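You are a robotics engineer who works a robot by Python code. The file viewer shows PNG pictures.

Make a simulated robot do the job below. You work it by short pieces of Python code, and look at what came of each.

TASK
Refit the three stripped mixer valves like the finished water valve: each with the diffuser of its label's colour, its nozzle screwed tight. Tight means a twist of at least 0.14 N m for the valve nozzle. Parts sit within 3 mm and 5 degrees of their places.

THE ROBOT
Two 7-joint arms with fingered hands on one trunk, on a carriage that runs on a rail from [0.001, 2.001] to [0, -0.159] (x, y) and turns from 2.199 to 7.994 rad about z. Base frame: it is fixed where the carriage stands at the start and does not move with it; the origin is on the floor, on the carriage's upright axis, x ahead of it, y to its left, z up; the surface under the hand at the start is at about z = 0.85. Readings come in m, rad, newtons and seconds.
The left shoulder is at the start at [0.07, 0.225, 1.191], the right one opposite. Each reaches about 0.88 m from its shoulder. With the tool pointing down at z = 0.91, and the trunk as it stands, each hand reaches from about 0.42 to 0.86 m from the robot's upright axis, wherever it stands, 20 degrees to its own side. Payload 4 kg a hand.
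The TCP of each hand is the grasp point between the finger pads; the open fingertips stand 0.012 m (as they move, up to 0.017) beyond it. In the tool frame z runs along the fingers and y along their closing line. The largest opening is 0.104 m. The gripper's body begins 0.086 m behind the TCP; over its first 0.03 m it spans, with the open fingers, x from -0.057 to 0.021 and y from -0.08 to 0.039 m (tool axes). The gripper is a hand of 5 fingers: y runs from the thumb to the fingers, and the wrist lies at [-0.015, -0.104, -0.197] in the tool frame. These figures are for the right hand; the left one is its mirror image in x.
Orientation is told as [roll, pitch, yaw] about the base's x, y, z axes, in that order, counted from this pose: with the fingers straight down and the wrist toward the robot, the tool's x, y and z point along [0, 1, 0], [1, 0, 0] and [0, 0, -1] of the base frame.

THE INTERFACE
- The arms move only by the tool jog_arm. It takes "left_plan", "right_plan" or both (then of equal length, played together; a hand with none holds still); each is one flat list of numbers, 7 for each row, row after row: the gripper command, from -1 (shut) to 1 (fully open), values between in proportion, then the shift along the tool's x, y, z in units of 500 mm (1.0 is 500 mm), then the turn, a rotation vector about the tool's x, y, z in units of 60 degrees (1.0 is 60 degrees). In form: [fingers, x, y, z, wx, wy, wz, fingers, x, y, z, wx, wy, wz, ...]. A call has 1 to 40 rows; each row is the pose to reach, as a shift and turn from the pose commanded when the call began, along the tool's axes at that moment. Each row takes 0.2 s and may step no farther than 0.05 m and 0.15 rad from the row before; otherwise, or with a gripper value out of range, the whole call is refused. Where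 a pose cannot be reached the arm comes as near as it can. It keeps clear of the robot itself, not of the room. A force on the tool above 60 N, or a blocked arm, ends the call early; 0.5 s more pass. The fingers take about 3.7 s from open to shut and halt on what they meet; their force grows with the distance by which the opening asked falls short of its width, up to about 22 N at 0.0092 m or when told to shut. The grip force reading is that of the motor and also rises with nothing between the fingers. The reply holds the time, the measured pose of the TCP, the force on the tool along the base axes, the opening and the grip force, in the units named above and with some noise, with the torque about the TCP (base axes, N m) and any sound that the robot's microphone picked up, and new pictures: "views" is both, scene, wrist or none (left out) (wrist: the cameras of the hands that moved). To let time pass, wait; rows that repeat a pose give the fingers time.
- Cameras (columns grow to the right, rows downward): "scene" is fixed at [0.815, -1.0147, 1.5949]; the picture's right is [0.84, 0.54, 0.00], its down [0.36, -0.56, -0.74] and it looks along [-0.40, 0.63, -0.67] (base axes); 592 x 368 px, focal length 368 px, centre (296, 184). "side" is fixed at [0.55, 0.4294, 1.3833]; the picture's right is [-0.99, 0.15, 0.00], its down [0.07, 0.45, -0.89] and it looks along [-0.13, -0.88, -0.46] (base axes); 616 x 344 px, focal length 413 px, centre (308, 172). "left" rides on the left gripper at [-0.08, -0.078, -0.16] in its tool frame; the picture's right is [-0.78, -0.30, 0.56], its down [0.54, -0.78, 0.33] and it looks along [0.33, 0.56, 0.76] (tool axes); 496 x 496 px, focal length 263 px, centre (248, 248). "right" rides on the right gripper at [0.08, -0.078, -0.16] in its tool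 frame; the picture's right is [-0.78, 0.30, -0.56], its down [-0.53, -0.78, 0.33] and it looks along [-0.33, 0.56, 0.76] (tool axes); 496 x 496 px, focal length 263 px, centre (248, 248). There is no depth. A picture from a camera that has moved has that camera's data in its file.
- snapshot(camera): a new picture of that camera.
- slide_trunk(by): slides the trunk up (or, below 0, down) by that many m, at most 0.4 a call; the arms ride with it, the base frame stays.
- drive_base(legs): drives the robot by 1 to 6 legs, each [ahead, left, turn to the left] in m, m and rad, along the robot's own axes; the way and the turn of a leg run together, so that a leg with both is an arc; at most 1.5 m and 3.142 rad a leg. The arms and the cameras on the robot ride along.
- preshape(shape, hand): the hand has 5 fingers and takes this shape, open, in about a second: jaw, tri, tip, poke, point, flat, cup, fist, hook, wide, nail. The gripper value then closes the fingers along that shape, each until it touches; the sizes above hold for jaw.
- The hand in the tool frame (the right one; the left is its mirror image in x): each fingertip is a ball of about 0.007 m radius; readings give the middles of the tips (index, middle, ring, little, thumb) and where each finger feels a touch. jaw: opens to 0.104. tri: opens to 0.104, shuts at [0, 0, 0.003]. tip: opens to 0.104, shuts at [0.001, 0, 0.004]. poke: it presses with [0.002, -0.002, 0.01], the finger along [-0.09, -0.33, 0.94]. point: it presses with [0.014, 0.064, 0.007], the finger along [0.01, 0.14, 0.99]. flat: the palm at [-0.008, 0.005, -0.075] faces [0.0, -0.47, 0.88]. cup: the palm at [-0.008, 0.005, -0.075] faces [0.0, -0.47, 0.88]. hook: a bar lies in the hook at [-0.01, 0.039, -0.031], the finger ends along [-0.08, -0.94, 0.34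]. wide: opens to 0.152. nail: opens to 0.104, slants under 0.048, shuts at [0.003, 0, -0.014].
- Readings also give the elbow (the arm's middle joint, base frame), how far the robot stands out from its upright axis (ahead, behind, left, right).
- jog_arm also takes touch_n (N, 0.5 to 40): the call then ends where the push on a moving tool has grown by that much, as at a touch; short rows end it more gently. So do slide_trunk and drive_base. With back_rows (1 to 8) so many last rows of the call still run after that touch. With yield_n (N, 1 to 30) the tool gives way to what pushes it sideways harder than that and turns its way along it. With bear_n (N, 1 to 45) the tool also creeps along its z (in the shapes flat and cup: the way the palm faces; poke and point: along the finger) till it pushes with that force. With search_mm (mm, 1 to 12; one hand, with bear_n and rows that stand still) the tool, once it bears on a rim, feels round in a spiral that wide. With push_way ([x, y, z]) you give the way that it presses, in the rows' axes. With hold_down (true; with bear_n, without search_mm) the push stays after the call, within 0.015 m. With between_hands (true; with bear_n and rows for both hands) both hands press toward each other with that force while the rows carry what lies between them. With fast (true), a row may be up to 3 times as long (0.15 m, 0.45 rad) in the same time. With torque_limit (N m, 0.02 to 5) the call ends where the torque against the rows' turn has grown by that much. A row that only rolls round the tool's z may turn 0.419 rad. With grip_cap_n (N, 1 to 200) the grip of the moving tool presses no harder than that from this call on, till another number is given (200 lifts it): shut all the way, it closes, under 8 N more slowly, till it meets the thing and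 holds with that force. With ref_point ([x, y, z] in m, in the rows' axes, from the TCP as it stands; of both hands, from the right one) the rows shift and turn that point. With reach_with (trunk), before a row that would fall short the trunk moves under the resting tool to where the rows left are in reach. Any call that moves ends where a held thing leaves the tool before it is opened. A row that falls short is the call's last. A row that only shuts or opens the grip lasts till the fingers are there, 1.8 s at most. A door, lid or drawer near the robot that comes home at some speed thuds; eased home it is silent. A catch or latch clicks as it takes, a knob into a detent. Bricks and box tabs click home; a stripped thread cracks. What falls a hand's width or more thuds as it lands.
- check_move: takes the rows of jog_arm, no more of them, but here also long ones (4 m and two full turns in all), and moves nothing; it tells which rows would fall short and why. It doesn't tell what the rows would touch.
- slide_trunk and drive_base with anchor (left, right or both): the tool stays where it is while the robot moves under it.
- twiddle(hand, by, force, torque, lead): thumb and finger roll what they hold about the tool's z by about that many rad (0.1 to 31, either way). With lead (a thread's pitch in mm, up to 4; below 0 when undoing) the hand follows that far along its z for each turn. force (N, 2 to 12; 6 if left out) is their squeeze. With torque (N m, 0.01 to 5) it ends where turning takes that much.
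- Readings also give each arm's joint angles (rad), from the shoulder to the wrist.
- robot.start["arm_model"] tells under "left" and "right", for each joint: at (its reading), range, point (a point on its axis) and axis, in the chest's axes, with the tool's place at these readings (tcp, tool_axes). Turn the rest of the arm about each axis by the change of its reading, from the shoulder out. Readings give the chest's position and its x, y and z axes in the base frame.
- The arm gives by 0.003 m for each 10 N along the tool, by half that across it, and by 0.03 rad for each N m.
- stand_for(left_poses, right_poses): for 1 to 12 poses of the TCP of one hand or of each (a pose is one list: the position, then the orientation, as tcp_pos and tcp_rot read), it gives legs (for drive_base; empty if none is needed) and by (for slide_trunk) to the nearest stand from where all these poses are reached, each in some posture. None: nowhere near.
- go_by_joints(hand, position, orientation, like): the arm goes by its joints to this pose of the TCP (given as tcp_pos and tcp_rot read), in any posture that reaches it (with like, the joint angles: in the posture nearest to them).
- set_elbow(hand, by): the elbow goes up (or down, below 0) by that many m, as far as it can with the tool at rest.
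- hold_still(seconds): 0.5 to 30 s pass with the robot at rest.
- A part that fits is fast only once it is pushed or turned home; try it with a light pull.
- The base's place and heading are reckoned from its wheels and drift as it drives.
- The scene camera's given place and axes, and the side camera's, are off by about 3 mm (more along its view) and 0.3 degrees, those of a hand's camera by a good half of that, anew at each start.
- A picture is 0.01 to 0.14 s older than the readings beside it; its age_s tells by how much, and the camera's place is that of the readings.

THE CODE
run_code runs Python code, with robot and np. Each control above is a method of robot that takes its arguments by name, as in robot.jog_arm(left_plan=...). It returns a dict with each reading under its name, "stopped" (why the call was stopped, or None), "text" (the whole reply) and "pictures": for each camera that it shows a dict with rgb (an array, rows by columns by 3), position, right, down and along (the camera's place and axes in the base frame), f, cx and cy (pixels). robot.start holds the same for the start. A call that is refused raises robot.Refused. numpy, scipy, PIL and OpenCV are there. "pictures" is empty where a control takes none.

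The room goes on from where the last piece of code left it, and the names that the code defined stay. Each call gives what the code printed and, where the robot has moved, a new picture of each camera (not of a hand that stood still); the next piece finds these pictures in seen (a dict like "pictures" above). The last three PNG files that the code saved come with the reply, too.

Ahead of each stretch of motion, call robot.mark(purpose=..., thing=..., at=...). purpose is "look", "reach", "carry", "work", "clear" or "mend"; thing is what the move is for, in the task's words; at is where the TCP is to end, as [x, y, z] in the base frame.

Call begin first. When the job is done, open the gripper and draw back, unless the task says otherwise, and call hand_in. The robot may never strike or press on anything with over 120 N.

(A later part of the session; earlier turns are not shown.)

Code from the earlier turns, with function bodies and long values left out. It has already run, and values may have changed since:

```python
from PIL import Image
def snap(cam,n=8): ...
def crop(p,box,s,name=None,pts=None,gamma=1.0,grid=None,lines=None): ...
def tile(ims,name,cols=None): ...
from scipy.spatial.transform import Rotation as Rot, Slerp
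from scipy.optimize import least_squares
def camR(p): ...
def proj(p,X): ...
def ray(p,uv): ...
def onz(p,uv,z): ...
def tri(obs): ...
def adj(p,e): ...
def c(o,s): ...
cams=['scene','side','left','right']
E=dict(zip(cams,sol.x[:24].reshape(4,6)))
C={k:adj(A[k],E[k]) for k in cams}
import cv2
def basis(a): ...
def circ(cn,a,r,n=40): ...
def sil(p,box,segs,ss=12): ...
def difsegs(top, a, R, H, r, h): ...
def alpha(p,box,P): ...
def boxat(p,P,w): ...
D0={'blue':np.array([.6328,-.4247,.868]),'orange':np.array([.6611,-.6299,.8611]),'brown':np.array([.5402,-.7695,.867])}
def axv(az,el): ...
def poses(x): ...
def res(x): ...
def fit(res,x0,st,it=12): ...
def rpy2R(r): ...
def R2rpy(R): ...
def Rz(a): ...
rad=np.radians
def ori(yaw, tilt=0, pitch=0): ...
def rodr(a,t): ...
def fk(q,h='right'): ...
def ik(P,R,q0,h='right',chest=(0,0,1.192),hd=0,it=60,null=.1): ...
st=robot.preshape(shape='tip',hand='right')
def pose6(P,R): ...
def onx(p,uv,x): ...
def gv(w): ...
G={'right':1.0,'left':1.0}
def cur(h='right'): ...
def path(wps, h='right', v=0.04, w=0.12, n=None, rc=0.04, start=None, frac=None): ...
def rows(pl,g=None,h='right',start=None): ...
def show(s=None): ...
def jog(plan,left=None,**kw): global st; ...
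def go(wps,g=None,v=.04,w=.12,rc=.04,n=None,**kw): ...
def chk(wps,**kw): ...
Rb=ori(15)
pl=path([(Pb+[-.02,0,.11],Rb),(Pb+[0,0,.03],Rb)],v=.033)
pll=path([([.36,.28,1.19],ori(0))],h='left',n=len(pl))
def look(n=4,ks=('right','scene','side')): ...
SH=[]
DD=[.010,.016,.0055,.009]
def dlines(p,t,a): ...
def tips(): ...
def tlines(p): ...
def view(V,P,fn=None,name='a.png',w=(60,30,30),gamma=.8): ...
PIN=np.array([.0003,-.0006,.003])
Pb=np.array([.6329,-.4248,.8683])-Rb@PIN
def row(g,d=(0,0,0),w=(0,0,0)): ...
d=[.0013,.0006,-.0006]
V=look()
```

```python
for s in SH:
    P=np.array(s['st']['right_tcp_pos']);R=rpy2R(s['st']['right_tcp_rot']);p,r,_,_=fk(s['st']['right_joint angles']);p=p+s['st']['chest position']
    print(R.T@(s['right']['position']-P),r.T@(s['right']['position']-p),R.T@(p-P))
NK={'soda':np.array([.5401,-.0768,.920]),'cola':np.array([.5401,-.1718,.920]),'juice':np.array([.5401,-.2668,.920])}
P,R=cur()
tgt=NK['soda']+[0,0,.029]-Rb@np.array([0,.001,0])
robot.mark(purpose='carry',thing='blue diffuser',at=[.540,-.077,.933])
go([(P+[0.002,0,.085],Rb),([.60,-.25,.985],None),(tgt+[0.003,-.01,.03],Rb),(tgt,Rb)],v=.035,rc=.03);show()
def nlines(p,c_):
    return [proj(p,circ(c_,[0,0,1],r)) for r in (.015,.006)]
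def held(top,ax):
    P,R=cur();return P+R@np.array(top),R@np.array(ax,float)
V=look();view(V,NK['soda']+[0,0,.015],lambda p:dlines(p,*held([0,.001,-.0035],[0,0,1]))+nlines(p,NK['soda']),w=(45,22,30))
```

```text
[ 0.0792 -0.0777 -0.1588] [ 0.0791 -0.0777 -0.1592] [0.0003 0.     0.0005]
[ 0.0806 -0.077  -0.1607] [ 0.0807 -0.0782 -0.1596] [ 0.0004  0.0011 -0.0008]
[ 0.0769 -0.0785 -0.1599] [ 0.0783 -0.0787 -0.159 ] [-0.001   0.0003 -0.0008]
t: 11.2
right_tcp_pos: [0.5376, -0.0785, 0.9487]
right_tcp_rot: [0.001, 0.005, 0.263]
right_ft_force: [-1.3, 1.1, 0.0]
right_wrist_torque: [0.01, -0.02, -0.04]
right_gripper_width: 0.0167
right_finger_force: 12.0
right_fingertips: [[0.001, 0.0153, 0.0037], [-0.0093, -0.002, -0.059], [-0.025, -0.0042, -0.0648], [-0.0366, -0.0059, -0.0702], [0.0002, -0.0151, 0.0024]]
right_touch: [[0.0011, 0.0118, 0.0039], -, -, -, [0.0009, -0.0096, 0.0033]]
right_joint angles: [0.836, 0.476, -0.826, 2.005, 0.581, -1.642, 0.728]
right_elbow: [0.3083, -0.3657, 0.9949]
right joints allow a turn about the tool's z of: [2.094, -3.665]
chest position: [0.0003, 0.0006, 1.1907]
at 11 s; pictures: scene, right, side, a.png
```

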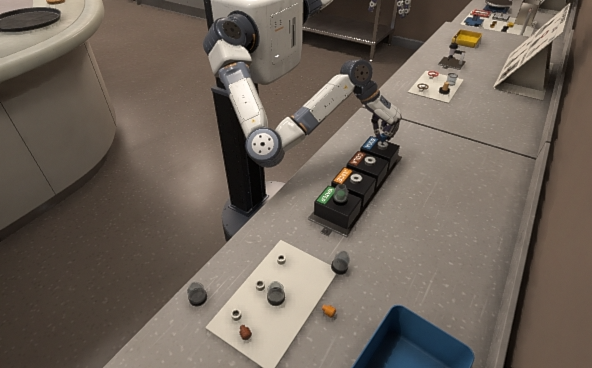

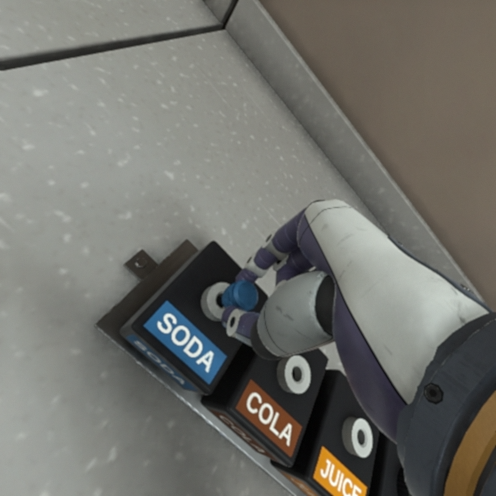

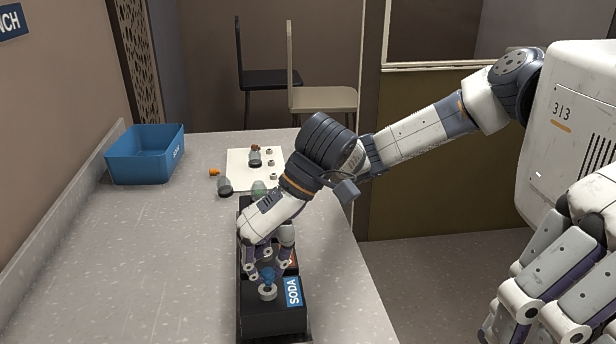

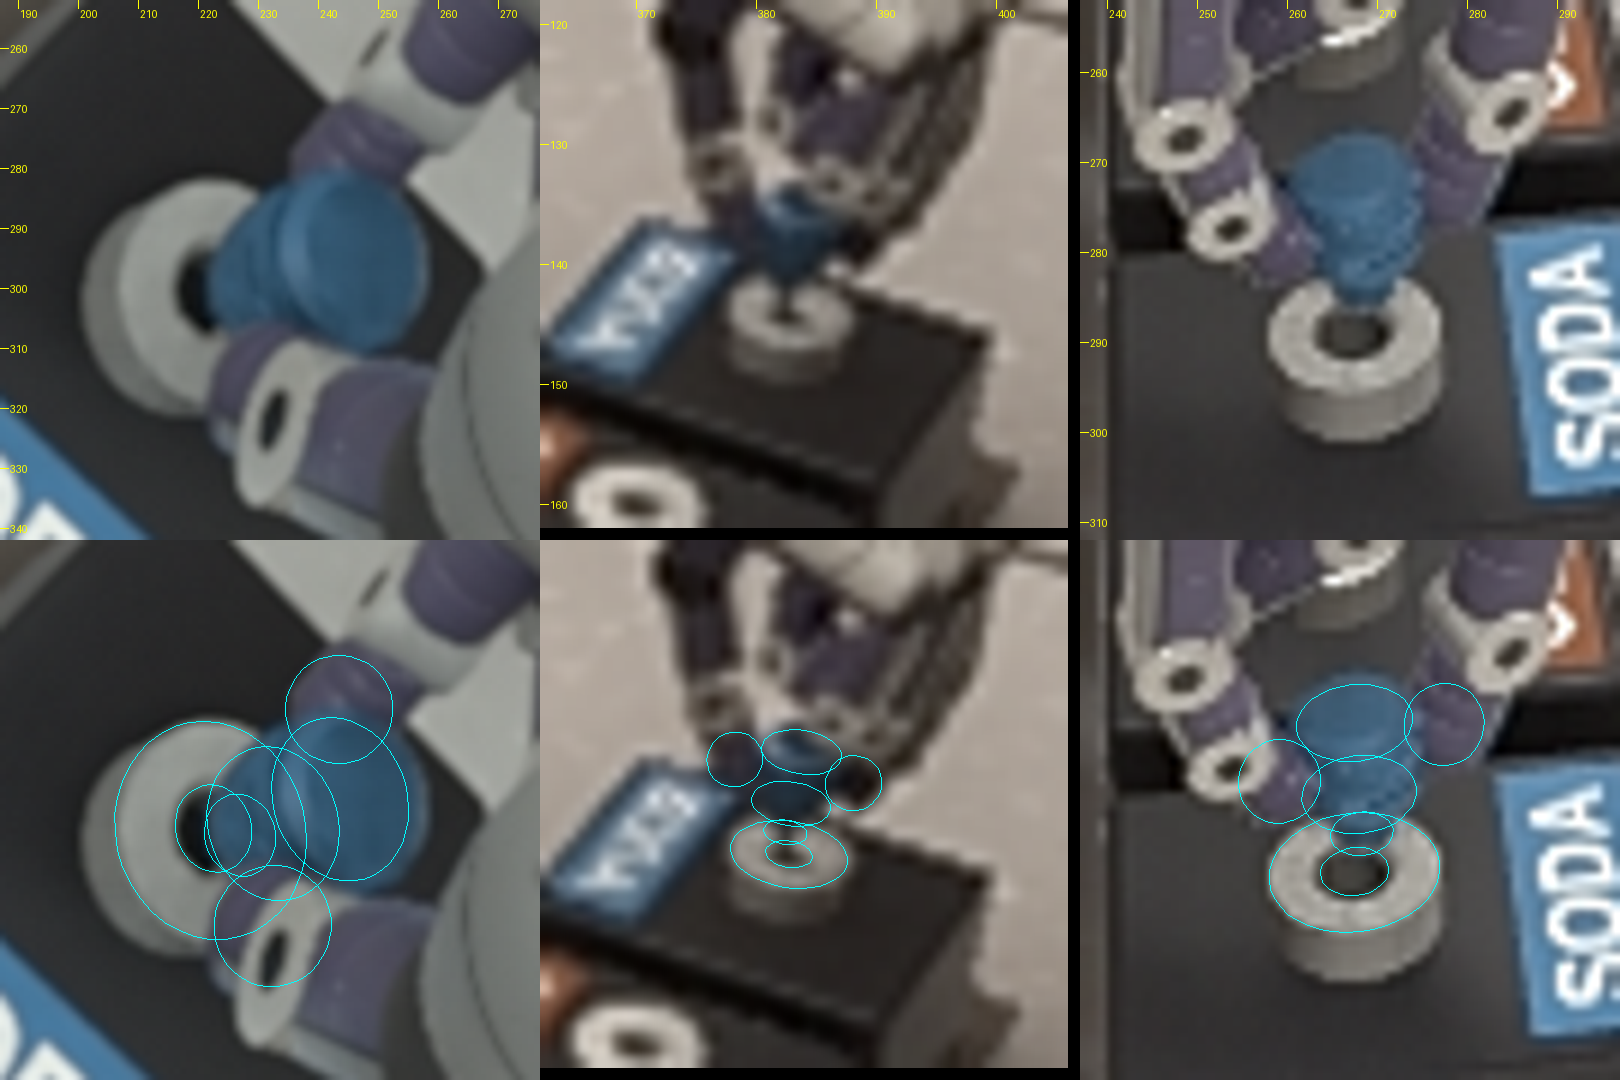

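```python
def cur(h='right'):
    P=np.array(st[h+'_tcp_pos']);R=rpy2R(st[h+'_tcp_rot'])
    p,r,_,_=fk(st[h+'_joint angles'],h);p=p+st['chest position']
    return (P+p)/2,R
print(cur()[0],fk(st['right_joint angles'])[0]+st['chest position'],SH[-1]['right']['position']-cur()[1]@[.08,-.078,-.16])
ims=[crop(V['right'],(195,270,265,330),12,gamma=.7,grid=5),crop(V['side'],(250,262,290,302),18,gamma=.7,grid=5)]
tile(ims,'a.png')
WB={'right':np.array([140,143,137.]),'scene':np.array([140,130,121.]),'side':np.array([172,166,161.])}
def chroma(p,k,col):
    a=np.asarray(p['rgb'],float)/WB[k]*WB[k].mean()
    return {'blue':a[...,1]-a[...,0],'orange':a[...,0]-a[...,2],'brown':a[...,0]-.5*a[...,1]-.5*a[...,2]}[col]
ims=[]
for k in V:
    b=boxat(V[k],cur()[0]-[0,0,.008],25);ch=chroma(V[k],k,'blue')[b[1]:b[3],b[0]:b[2]]
    ims.append(Image.fromarray(np.clip(ch*5+40,0,255).astype(np.uint8)).resize((500,500),Image.NEAREST).convert('RGB'))
tile(ims,'b.png')
```

```text
[ 0.5378 -0.0777  0.9484] [ 0.538  -0.0769  0.948 ] [ 0.5377 -0.0789  0.95  ]
at 11 s; pictures: a.png, b.png
```

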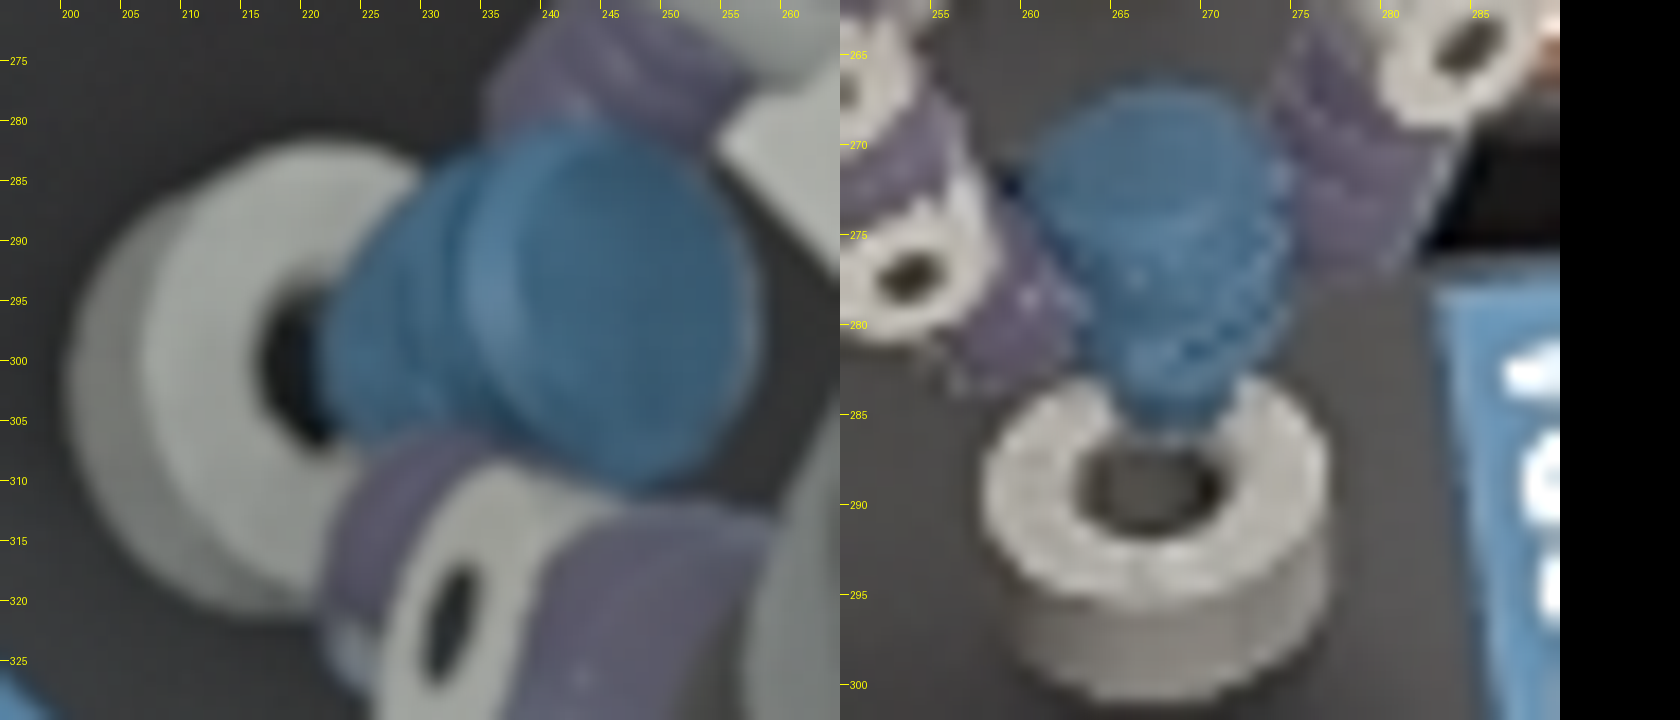

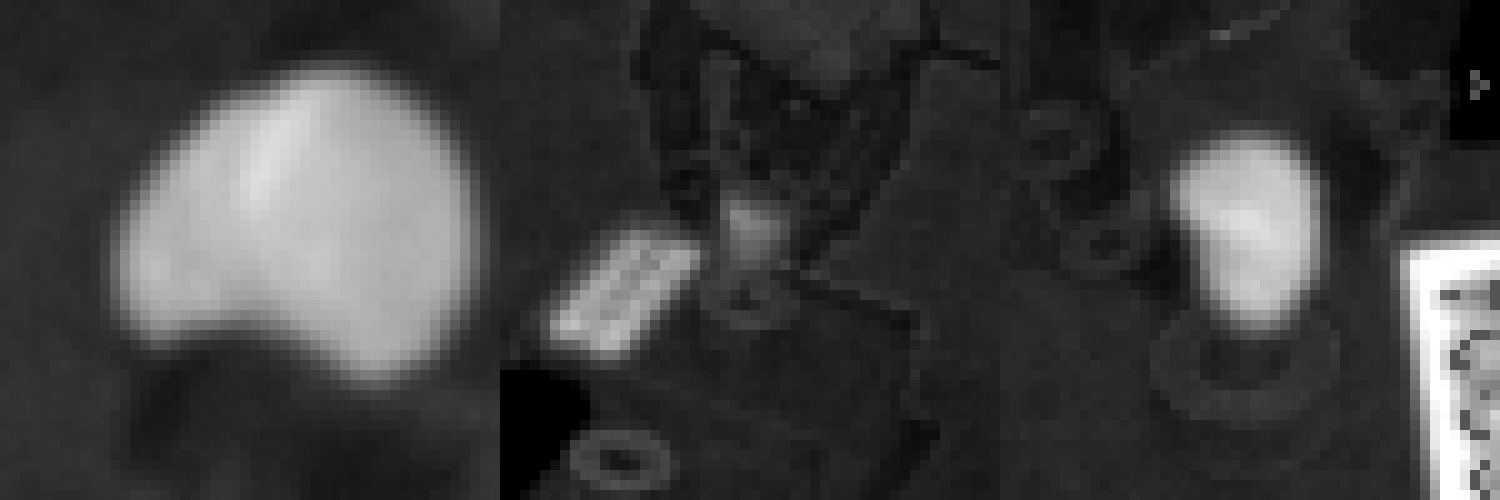

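```python
from scipy.ndimage import map_coordinates, label
def contour(p,k,col,P,w=25,lev=.5,step=6):
    b=boxat(p,P,w);ch=chroma(p,k if k!='left' else 'side',col)[b[1]:b[3],b[0]:b[2]].astype(np.float32)
    up=cv2.resize(ch,None,fx=8,fy=8,interpolation=cv2.INTER_CUBIC);uv=((proj(p,P)-b[:2])*8).astype(int)
    top=up[uv[1],uv[0]]
    for i in range(2):
        L,n=label(up>lev*top);m=L==L[uv[1],uv[0]];top=np.median(up[m])
    cs=cv2.findContours(m.astype(np.uint8),cv2.RETR_EXTERNAL,cv2.CHAIN_APPROX_NONE)[0][0][::step,0]
    return (cs+.5)/8+b[:2]
def sdist(p,segs,pts):
    best=np.full(len(pts),1e9)
    for s in segs:
        uv=proj(p,s);H=uv[cv2.convexHull(uv.astype(np.float32),returnPoints=False)[:,0]]
        e=np.roll(H,-1,0)-H;ln=np.linalg.norm(e,axis=1);ok=ln>1e-6;H=H[ok];nr=np.c_[e[ok,1],-e[ok,0]]/ln[ok,None]
        nr*=np.sign(((H-H.mean(0))*nr).sum(1))[:,None]
        best=np.minimum(best,((pts[:,None]-H[None])*nr[None]).sum(2).max(1))
    return best
def dsegs(t,a,s):
    a=np.asarray(a)/np.linalg.norm(a);t=np.asarray(t)
    return [np.r_[circ(t,a,s[0]-.0015),circ(t+a*.0017,a,s[0]),circ(t+a*s[2],a,s[1])],np.r_[circ(t+a*s[2],a,s[3]),circ(t+a*(s[4]-.001),a,s[3]),circ(t+a*s[4],a,s[3]-.001)]]
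h0=adj(SH[0]['right'],E['right']);h1=adj(SH[1]['right'],E['right'])
dat=[('blue',C[k],contour(C[k],k,'blue',D0['blue'],14)) for k in cams]+[('blue',h,contour(h,'right','blue',D0['blue'])) for h in (h0,h1)]
dat+=[('orange',C[k],contour(C[k],k,'orange',D0['orange'],14)) for k in ['scene','side','right']]
def res(x):
    r=[]
    for i,(n,p,ct) in enumerate(dat):
        t,a=(x[5:8],[0,0,-1]) if n=='blue' else (x[8:11],axv(x[11],0))
        r.append(sdist(p,dsegs(t,a,x[:5]),ct+x[12+2*i:14+2*i]))
    return np.r_[np.concatenate(r),x[12:]*1.0]
so=least_squares(res,np.r_[.011,.0105,.016,.0055,.025,.6329,-.4245,.8753,.6684,-.6312,.8605,3.04,np.zeros(2*len(dat))],x_scale=np.r_[[.001]*11,.1,np.ones(2*len(dat))],loss='soft_l1',f_scale=.3)
print(so.x,np.std(so.fun));DS=so.x[:5]
def ringfit(p,cn,r=.015,ax=(0,0,1),sign=-1,minstep=25):
    # image shift that puts the neck's top rim on its edge
    L=proj(p,circ(cn,ax,r,60))[:-1];cc=L.mean(0);g=np.asarray(p['rgb'],float).mean(2);pts=[]
    for q in L:
        nr=(q-cc)/np.linalg.norm(q-cc);ts=np.linspace(-3,3,61);pr=map_coordinates(g,[(q[1]+ts*nr[1])-.5,(q[0]+ts*nr[0])-.5],order=3)
        if pr[-8:].mean()>65 or pr.max()<110: continue
        d=sign*np.gradient(pr);j=d.argmax();pts.append(q+ts[j]*nr)
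    pts=np.array(pts)
    s=least_squares(lambda x:np.r_[sdist(p,[circ(cn,ax,r+x[2]*.001),np.r_[circ(cn,ax,r+x[2]*.001),circ(np.array(cn)-[0,0,.0105],ax,r+x[2]*.001)]][:1],pts-x[:2]),x[2]*3],[0,0,0],loss='cauchy',f_scale=.25)
    return s.x,len(pts)
for k in V: print(k,ringfit(V[k],NK['soda']))
print('cola',ringfit(V['right'],NK['cola']),'juice',ringfit(V['right'],NK['juice']))
def shifted(p,d):
    q=dict(p);q['cx']=p['cx']+d[0];q['cy']=p['cy']+d[1];return q
def fitdif(Vs,col,t0,a0,wt=None,pr=(.003,.15),w=25,name='a.png',lev=.5):
    a0,u,v=basis(a0);t0=np.array(t0,float)
    cts={k:contour(p,k,col,t0+a0*.006,w if k=='right' else 15,lev=lev) for k,p in Vs.items()}
    def pose(x):
        a=a0+x[3]*u+x[4]*v;a=a/np.linalg.norm(a);return t0+a0*.008+x[:3]*.001-a*.008,a
    def res(x):
        sg=dsegs(*pose(x),DS)
        return np.r_[np.concatenate([sdist(Vs[k],sg,cts[k]) for k in Vs]),x[:3]*.001/pr[0]*.3,x[3:]/pr[1]*.3]
    x=np.zeros(5)
    for fs in (.8,.3): x=least_squares(res,x,x_scale=[1,1,1,.1,.1],loss='cauchy',f_scale=fs).x
    t,a=pose(x);ims=[]
    for k,p in Vs.items():
        ww=30 if k=='right' else 15
        ims.append(crop(p,tuple(boxat(p,t+a*.012,ww)),270//ww,gamma=.8,pts=cts[k],lines=dlines(p,t,a)))
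    tile(ims,name);return t,a
def dlines(p,t,a):
    a=np.asarray(a,float);t=np.asarray(t,float)
    return [proj(p,circ(t+a*z,a,rr)) for z,rr in [(.0017,DS[0]),(DS[2],DS[1]),(DS[4]-.001,DS[3])]]
V2={k:shifted(V[k],ringfit(V[k],NK['soda'])[0]) for k in ['right','side']}
t,a=fitdif(V2,'blue',*held([-.001,.001,-.004],[0,0,1]));print(t,a,'tip',t+a*DS[4])
```

```text
[ 0.0104  0.009   0.0143  0.0047  0.0249  0.6295 -0.422   0.8814  0.6677 -0.6312  0.862   3.0396 -0.5519 -2.4079  1.1603 -0.7688  0.1589 -0.4571 -1.189
 -0.3859 -1.4066 -0.2204  0.6186  0.3237  0.1585  0.059   0.1258 -0.1598 -0.0303  0.032 ] 0.57325154813546
right (array([ 0.8726, -0.134 ,  0.0449]), 18)
scene (array([ 0.1123, -0.0728,  0.7169]), 38)
side (array([ 0.0225, -0.1351,  0.1404]), 38)
cola (array([2.2877, 1.5662, 0.7503]), 26) juice (array([2.8585, 1.3927, 0.0328]), 14)
[ 0.5395 -0.0796  0.956 ] [-0.2072  0.2049 -0.9566] tip [ 0.5344 -0.0745  0.9322]
at 11 s; pictures: a.png
```

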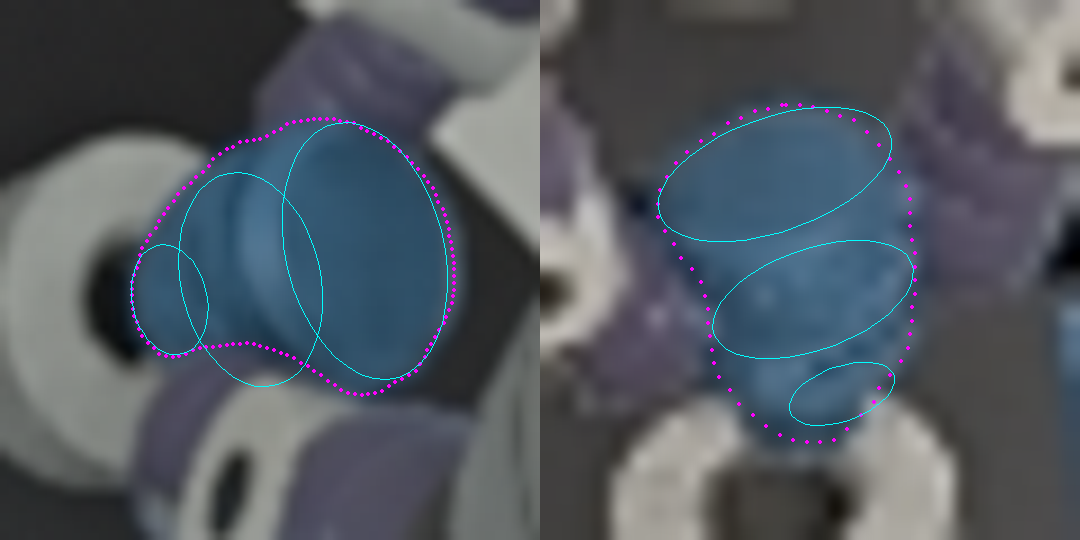

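```python
DS=np.array([.011,.0105,.016,.0056,.025])
t,e=tri([(V2['right'],(248.0,295.4)),(V2['side'],(267.6,270.4))]);print(t,e)
b,e=tri([(V2['right'],(227.2,300.3)),(V2['side'],(268.5,284.1))]);print(b,e,np.linalg.norm(t-b),(b-t)/np.linalg.norm(t-b))
a=(b-t)/np.linalg.norm(t-b)
view({'right':V2['right'],'scene':V['scene'],'side':V2['side']},b+[0,0,.008],lambda p:dlines(p,t,a)+nlines(p,NK['soda']),w=(30,13,20))
```

```text
[ 0.5384 -0.0794  0.9548] [array([-0.2093,  0.0495]), array([-0.07  , -0.0725])]
[ 0.538  -0.0771  0.9286] [array([ 0.3601, -0.1068]), array([0.1437, 0.1232])] 0.026259556900708584 [-0.0172  0.0864 -0.9961]
at 11 s; pictures: a.png
```

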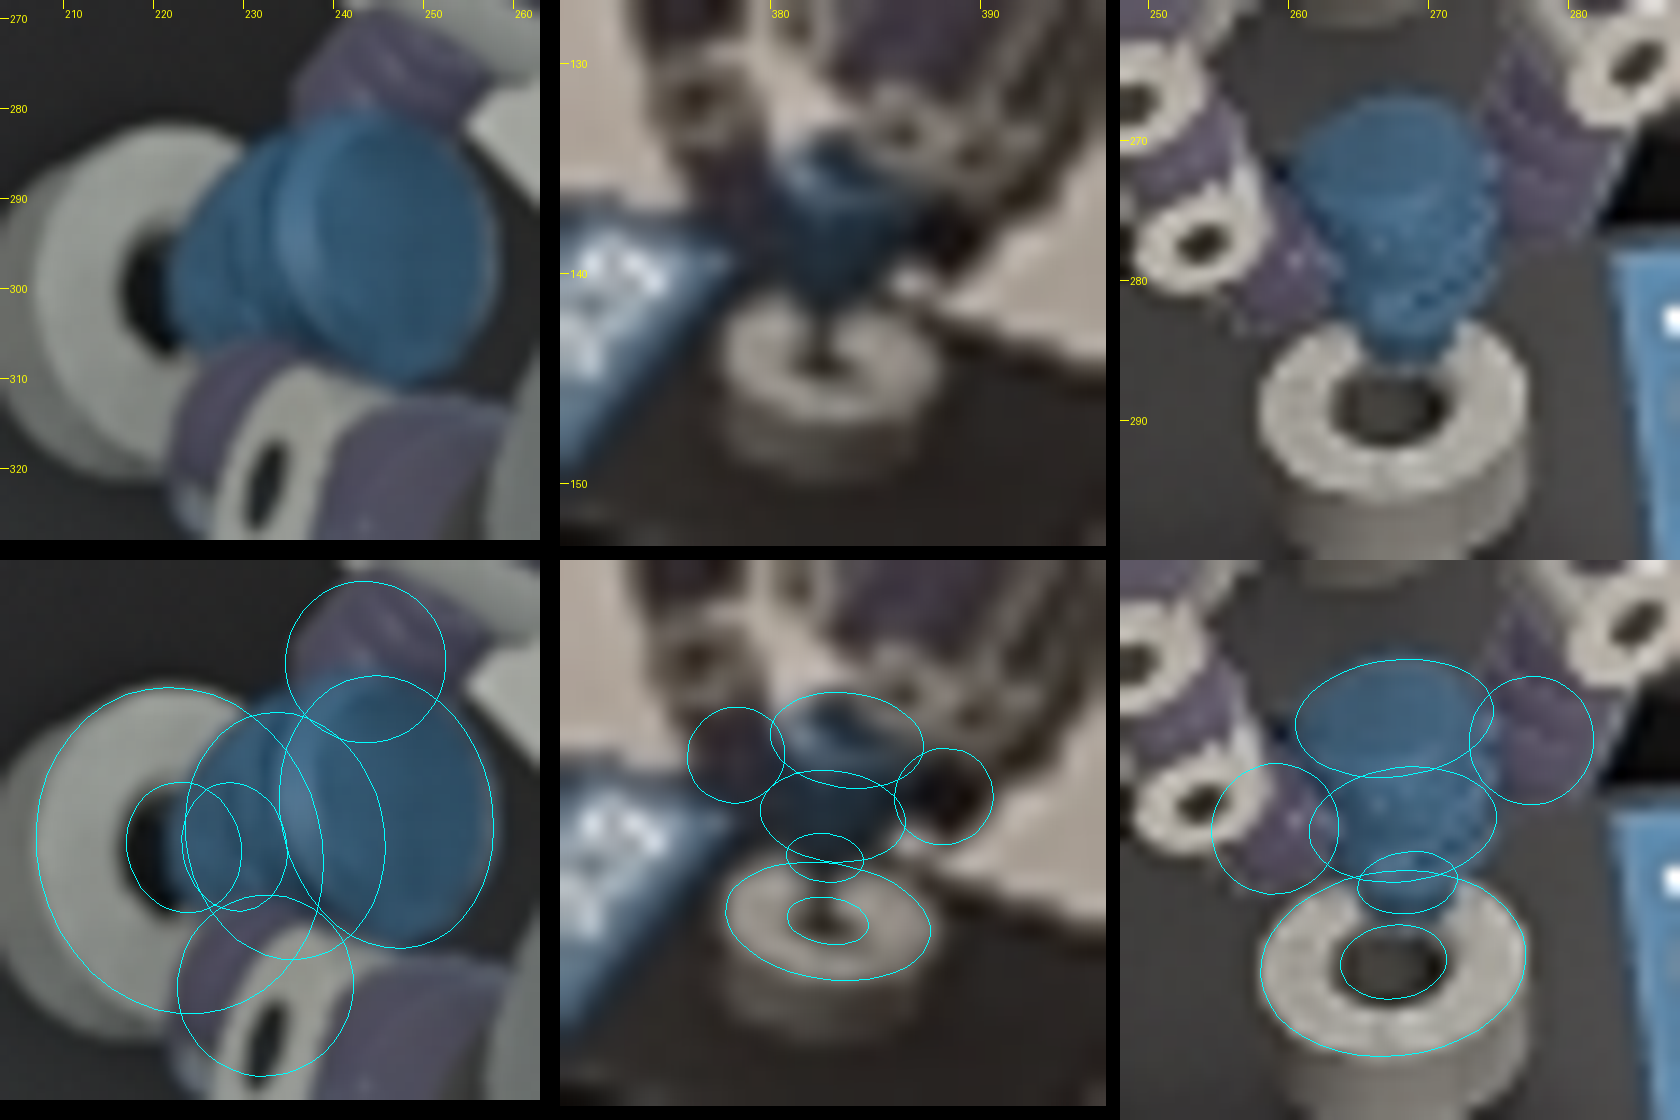

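```python
def about(pt,newpt,rv):
    P,R=cur();Q=Rot.from_rotvec(rv).as_matrix();return np.array(newpt)+Q@(P-np.array(pt)),Q@R
P1,R1=about(b,NK['soda']+[0,0,.004],[-.06,-.01,0])
robot.mark(purpose='work',thing='blue diffuser',at=[float(x) for x in P1-[0,0,.014]])
pl=path([(P1,R1)],n=2)+[(P1-[0,0,z],R1) for z in np.arange(.003,.0181,.003)]
jog(rows(pl),touch_n=4);show();print(P1,cur()[0])
V=look();view(V,NK['soda']+[0,0,.008],lambda p:dlines(p,NK['soda']+[0,0,.0165],[0,0,-1])+nlines(p,NK['soda']),w=(33,15,22))
```

```text
t: 13.4
right_tcp_pos: [0.5404, -0.0759, 0.9306]
right_tcp_rot: [-0.061, 0.006, 0.263]
right_ft_force: [0.1, -0.6, 0.6]
right_wrist_torque: [0.03, -0.04, -0.02]
right_gripper_width: 0.0168
right_finger_force: 12.1
right_fingertips: [[0.001, 0.0153, 0.0037], [-0.0093, -0.002, -0.059], [-0.025, -0.0042, -0.0648], [-0.0366, -0.0059, -0.0702], [0.0002, -0.0151, 0.0024]]
right_touch: [[0.001, 0.0115, 0.0042], -, -, -, [0.0008, -0.0094, 0.0033]]
right_joint angles: [0.831, 0.463, -0.878, 1.986, 0.515, -1.641, 0.721]
right_elbow: [0.3105, -0.3651, 0.9891]
right joints allow a turn about the tool's z of: [2.094, -3.665]
chest position: [0.0002, 0.0005, 1.1906]
heard: snap
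stopped in row 8 (right hand): the force on the tool changed by as much as was asked; the commanded pose now lies on the row's line, as far along as the tool got
[ 0.5398 -0.0762  0.9437] [ 0.5402 -0.0759  0.9307]
at 13 s; pictures: scene, right, side, a.png
```

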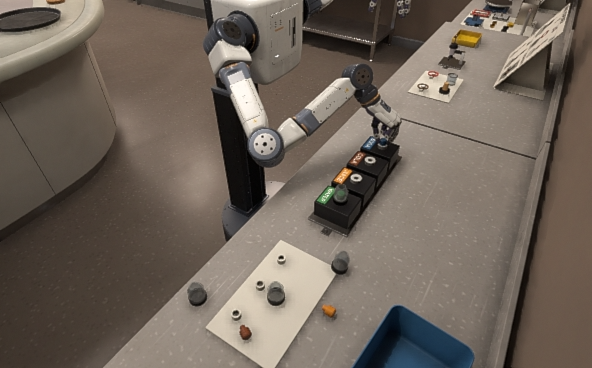

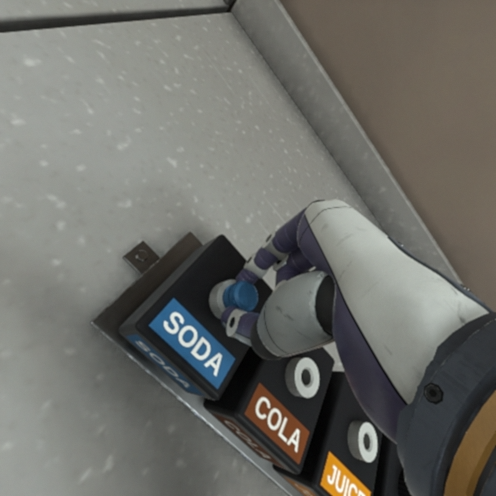

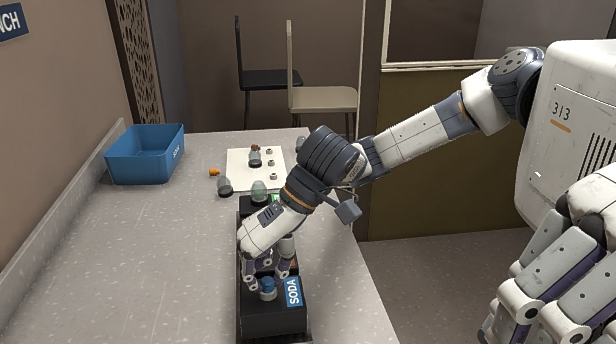

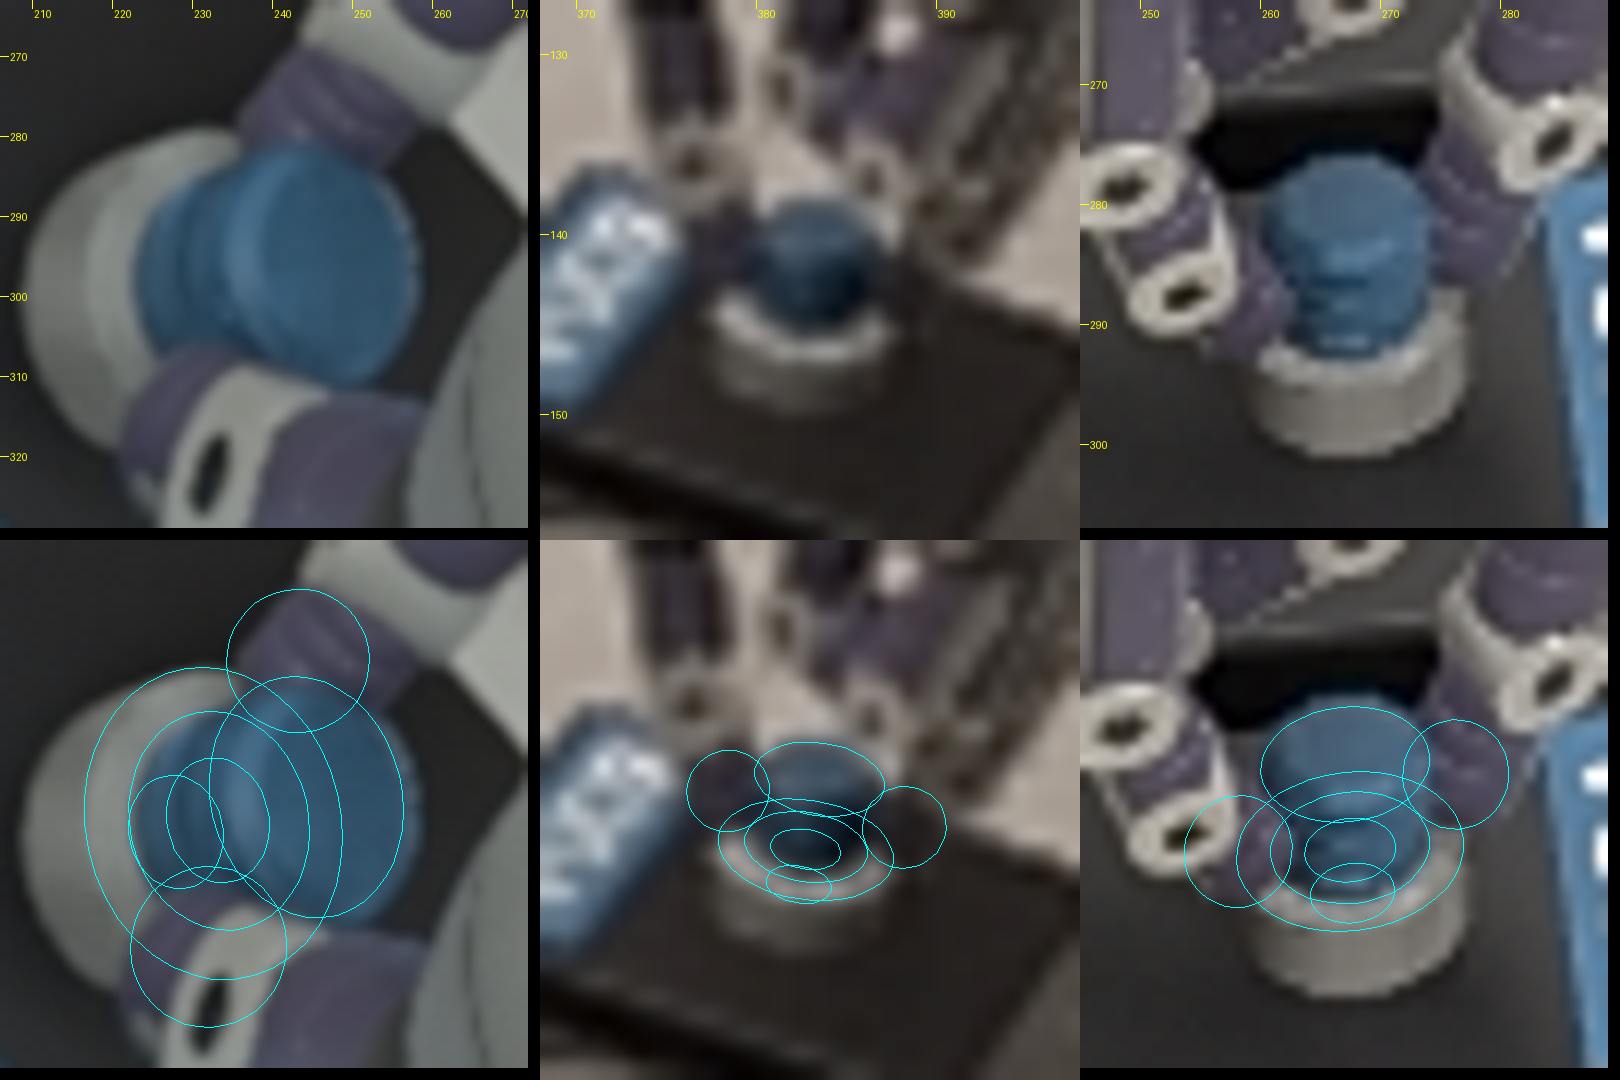

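```python
def vert(dz,n=1,g=None,**kw):
    P,R=cur();return jog(rows([(P+[0,0,dz*(i+1)/n],R) for i in range(n)],g),**kw)
def brief():
    print('t',st['t'],'P',cur()[0],'rot',st['right_tcp_rot'],'F',st['right_ft_force'],st.get('right_mean force'),'T',st['right_wrist_torque'],'w',st['right_gripper_width'],st['right_finger_force'],st.get('right_touch'),'heard',st.get('heard'),'|',st['stopped'])
vert(-.005,4,touch_n=7);brief()
vert(.004,5,touch_n=3);brief()
V=look();view(V,NK['soda']+[0,0,.008],lambda p:dlines(p,NK['soda']+[0,0,.0175],[0,0,-1])+nlines(p,NK['soda']),w=(33,15,22))
```

```text
t 14.8 P [ 0.5404 -0.0763  0.93  ] rot [-0.061, 0.006, 0.264] F [-0.3, -1.5, 1.0] None T [0.03, -0.01, 0.01] w 0.0178 11.8 [[0.0005, 0.0114, 0.0045], None, None, None, [0.0012, -0.0097, 0.0027]] heard None | stopped in row 4 (right hand): the force on the tool changed by as much as was asked; the commanded pose now lies on the row's line, as far along as the tool got
t 16.3 P [ 0.5404 -0.0761  0.9306] rot [-0.06, 0.006, 0.264] F [0.5, -1.0, -0.6] None T [-0.03, -0.05, -0.01] w 0.0175 12.1 [[0.0013, 0.0108, 0.0037], None, None, None, [0.001, -0.0103, 0.0024]] heard None | stopped in row 5 (right hand): the force on the tool changed by as much as was asked; the commanded pose now lies on the row's line, as far along as the tool got
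at 16 s; pictures: scene, side, a.png
```

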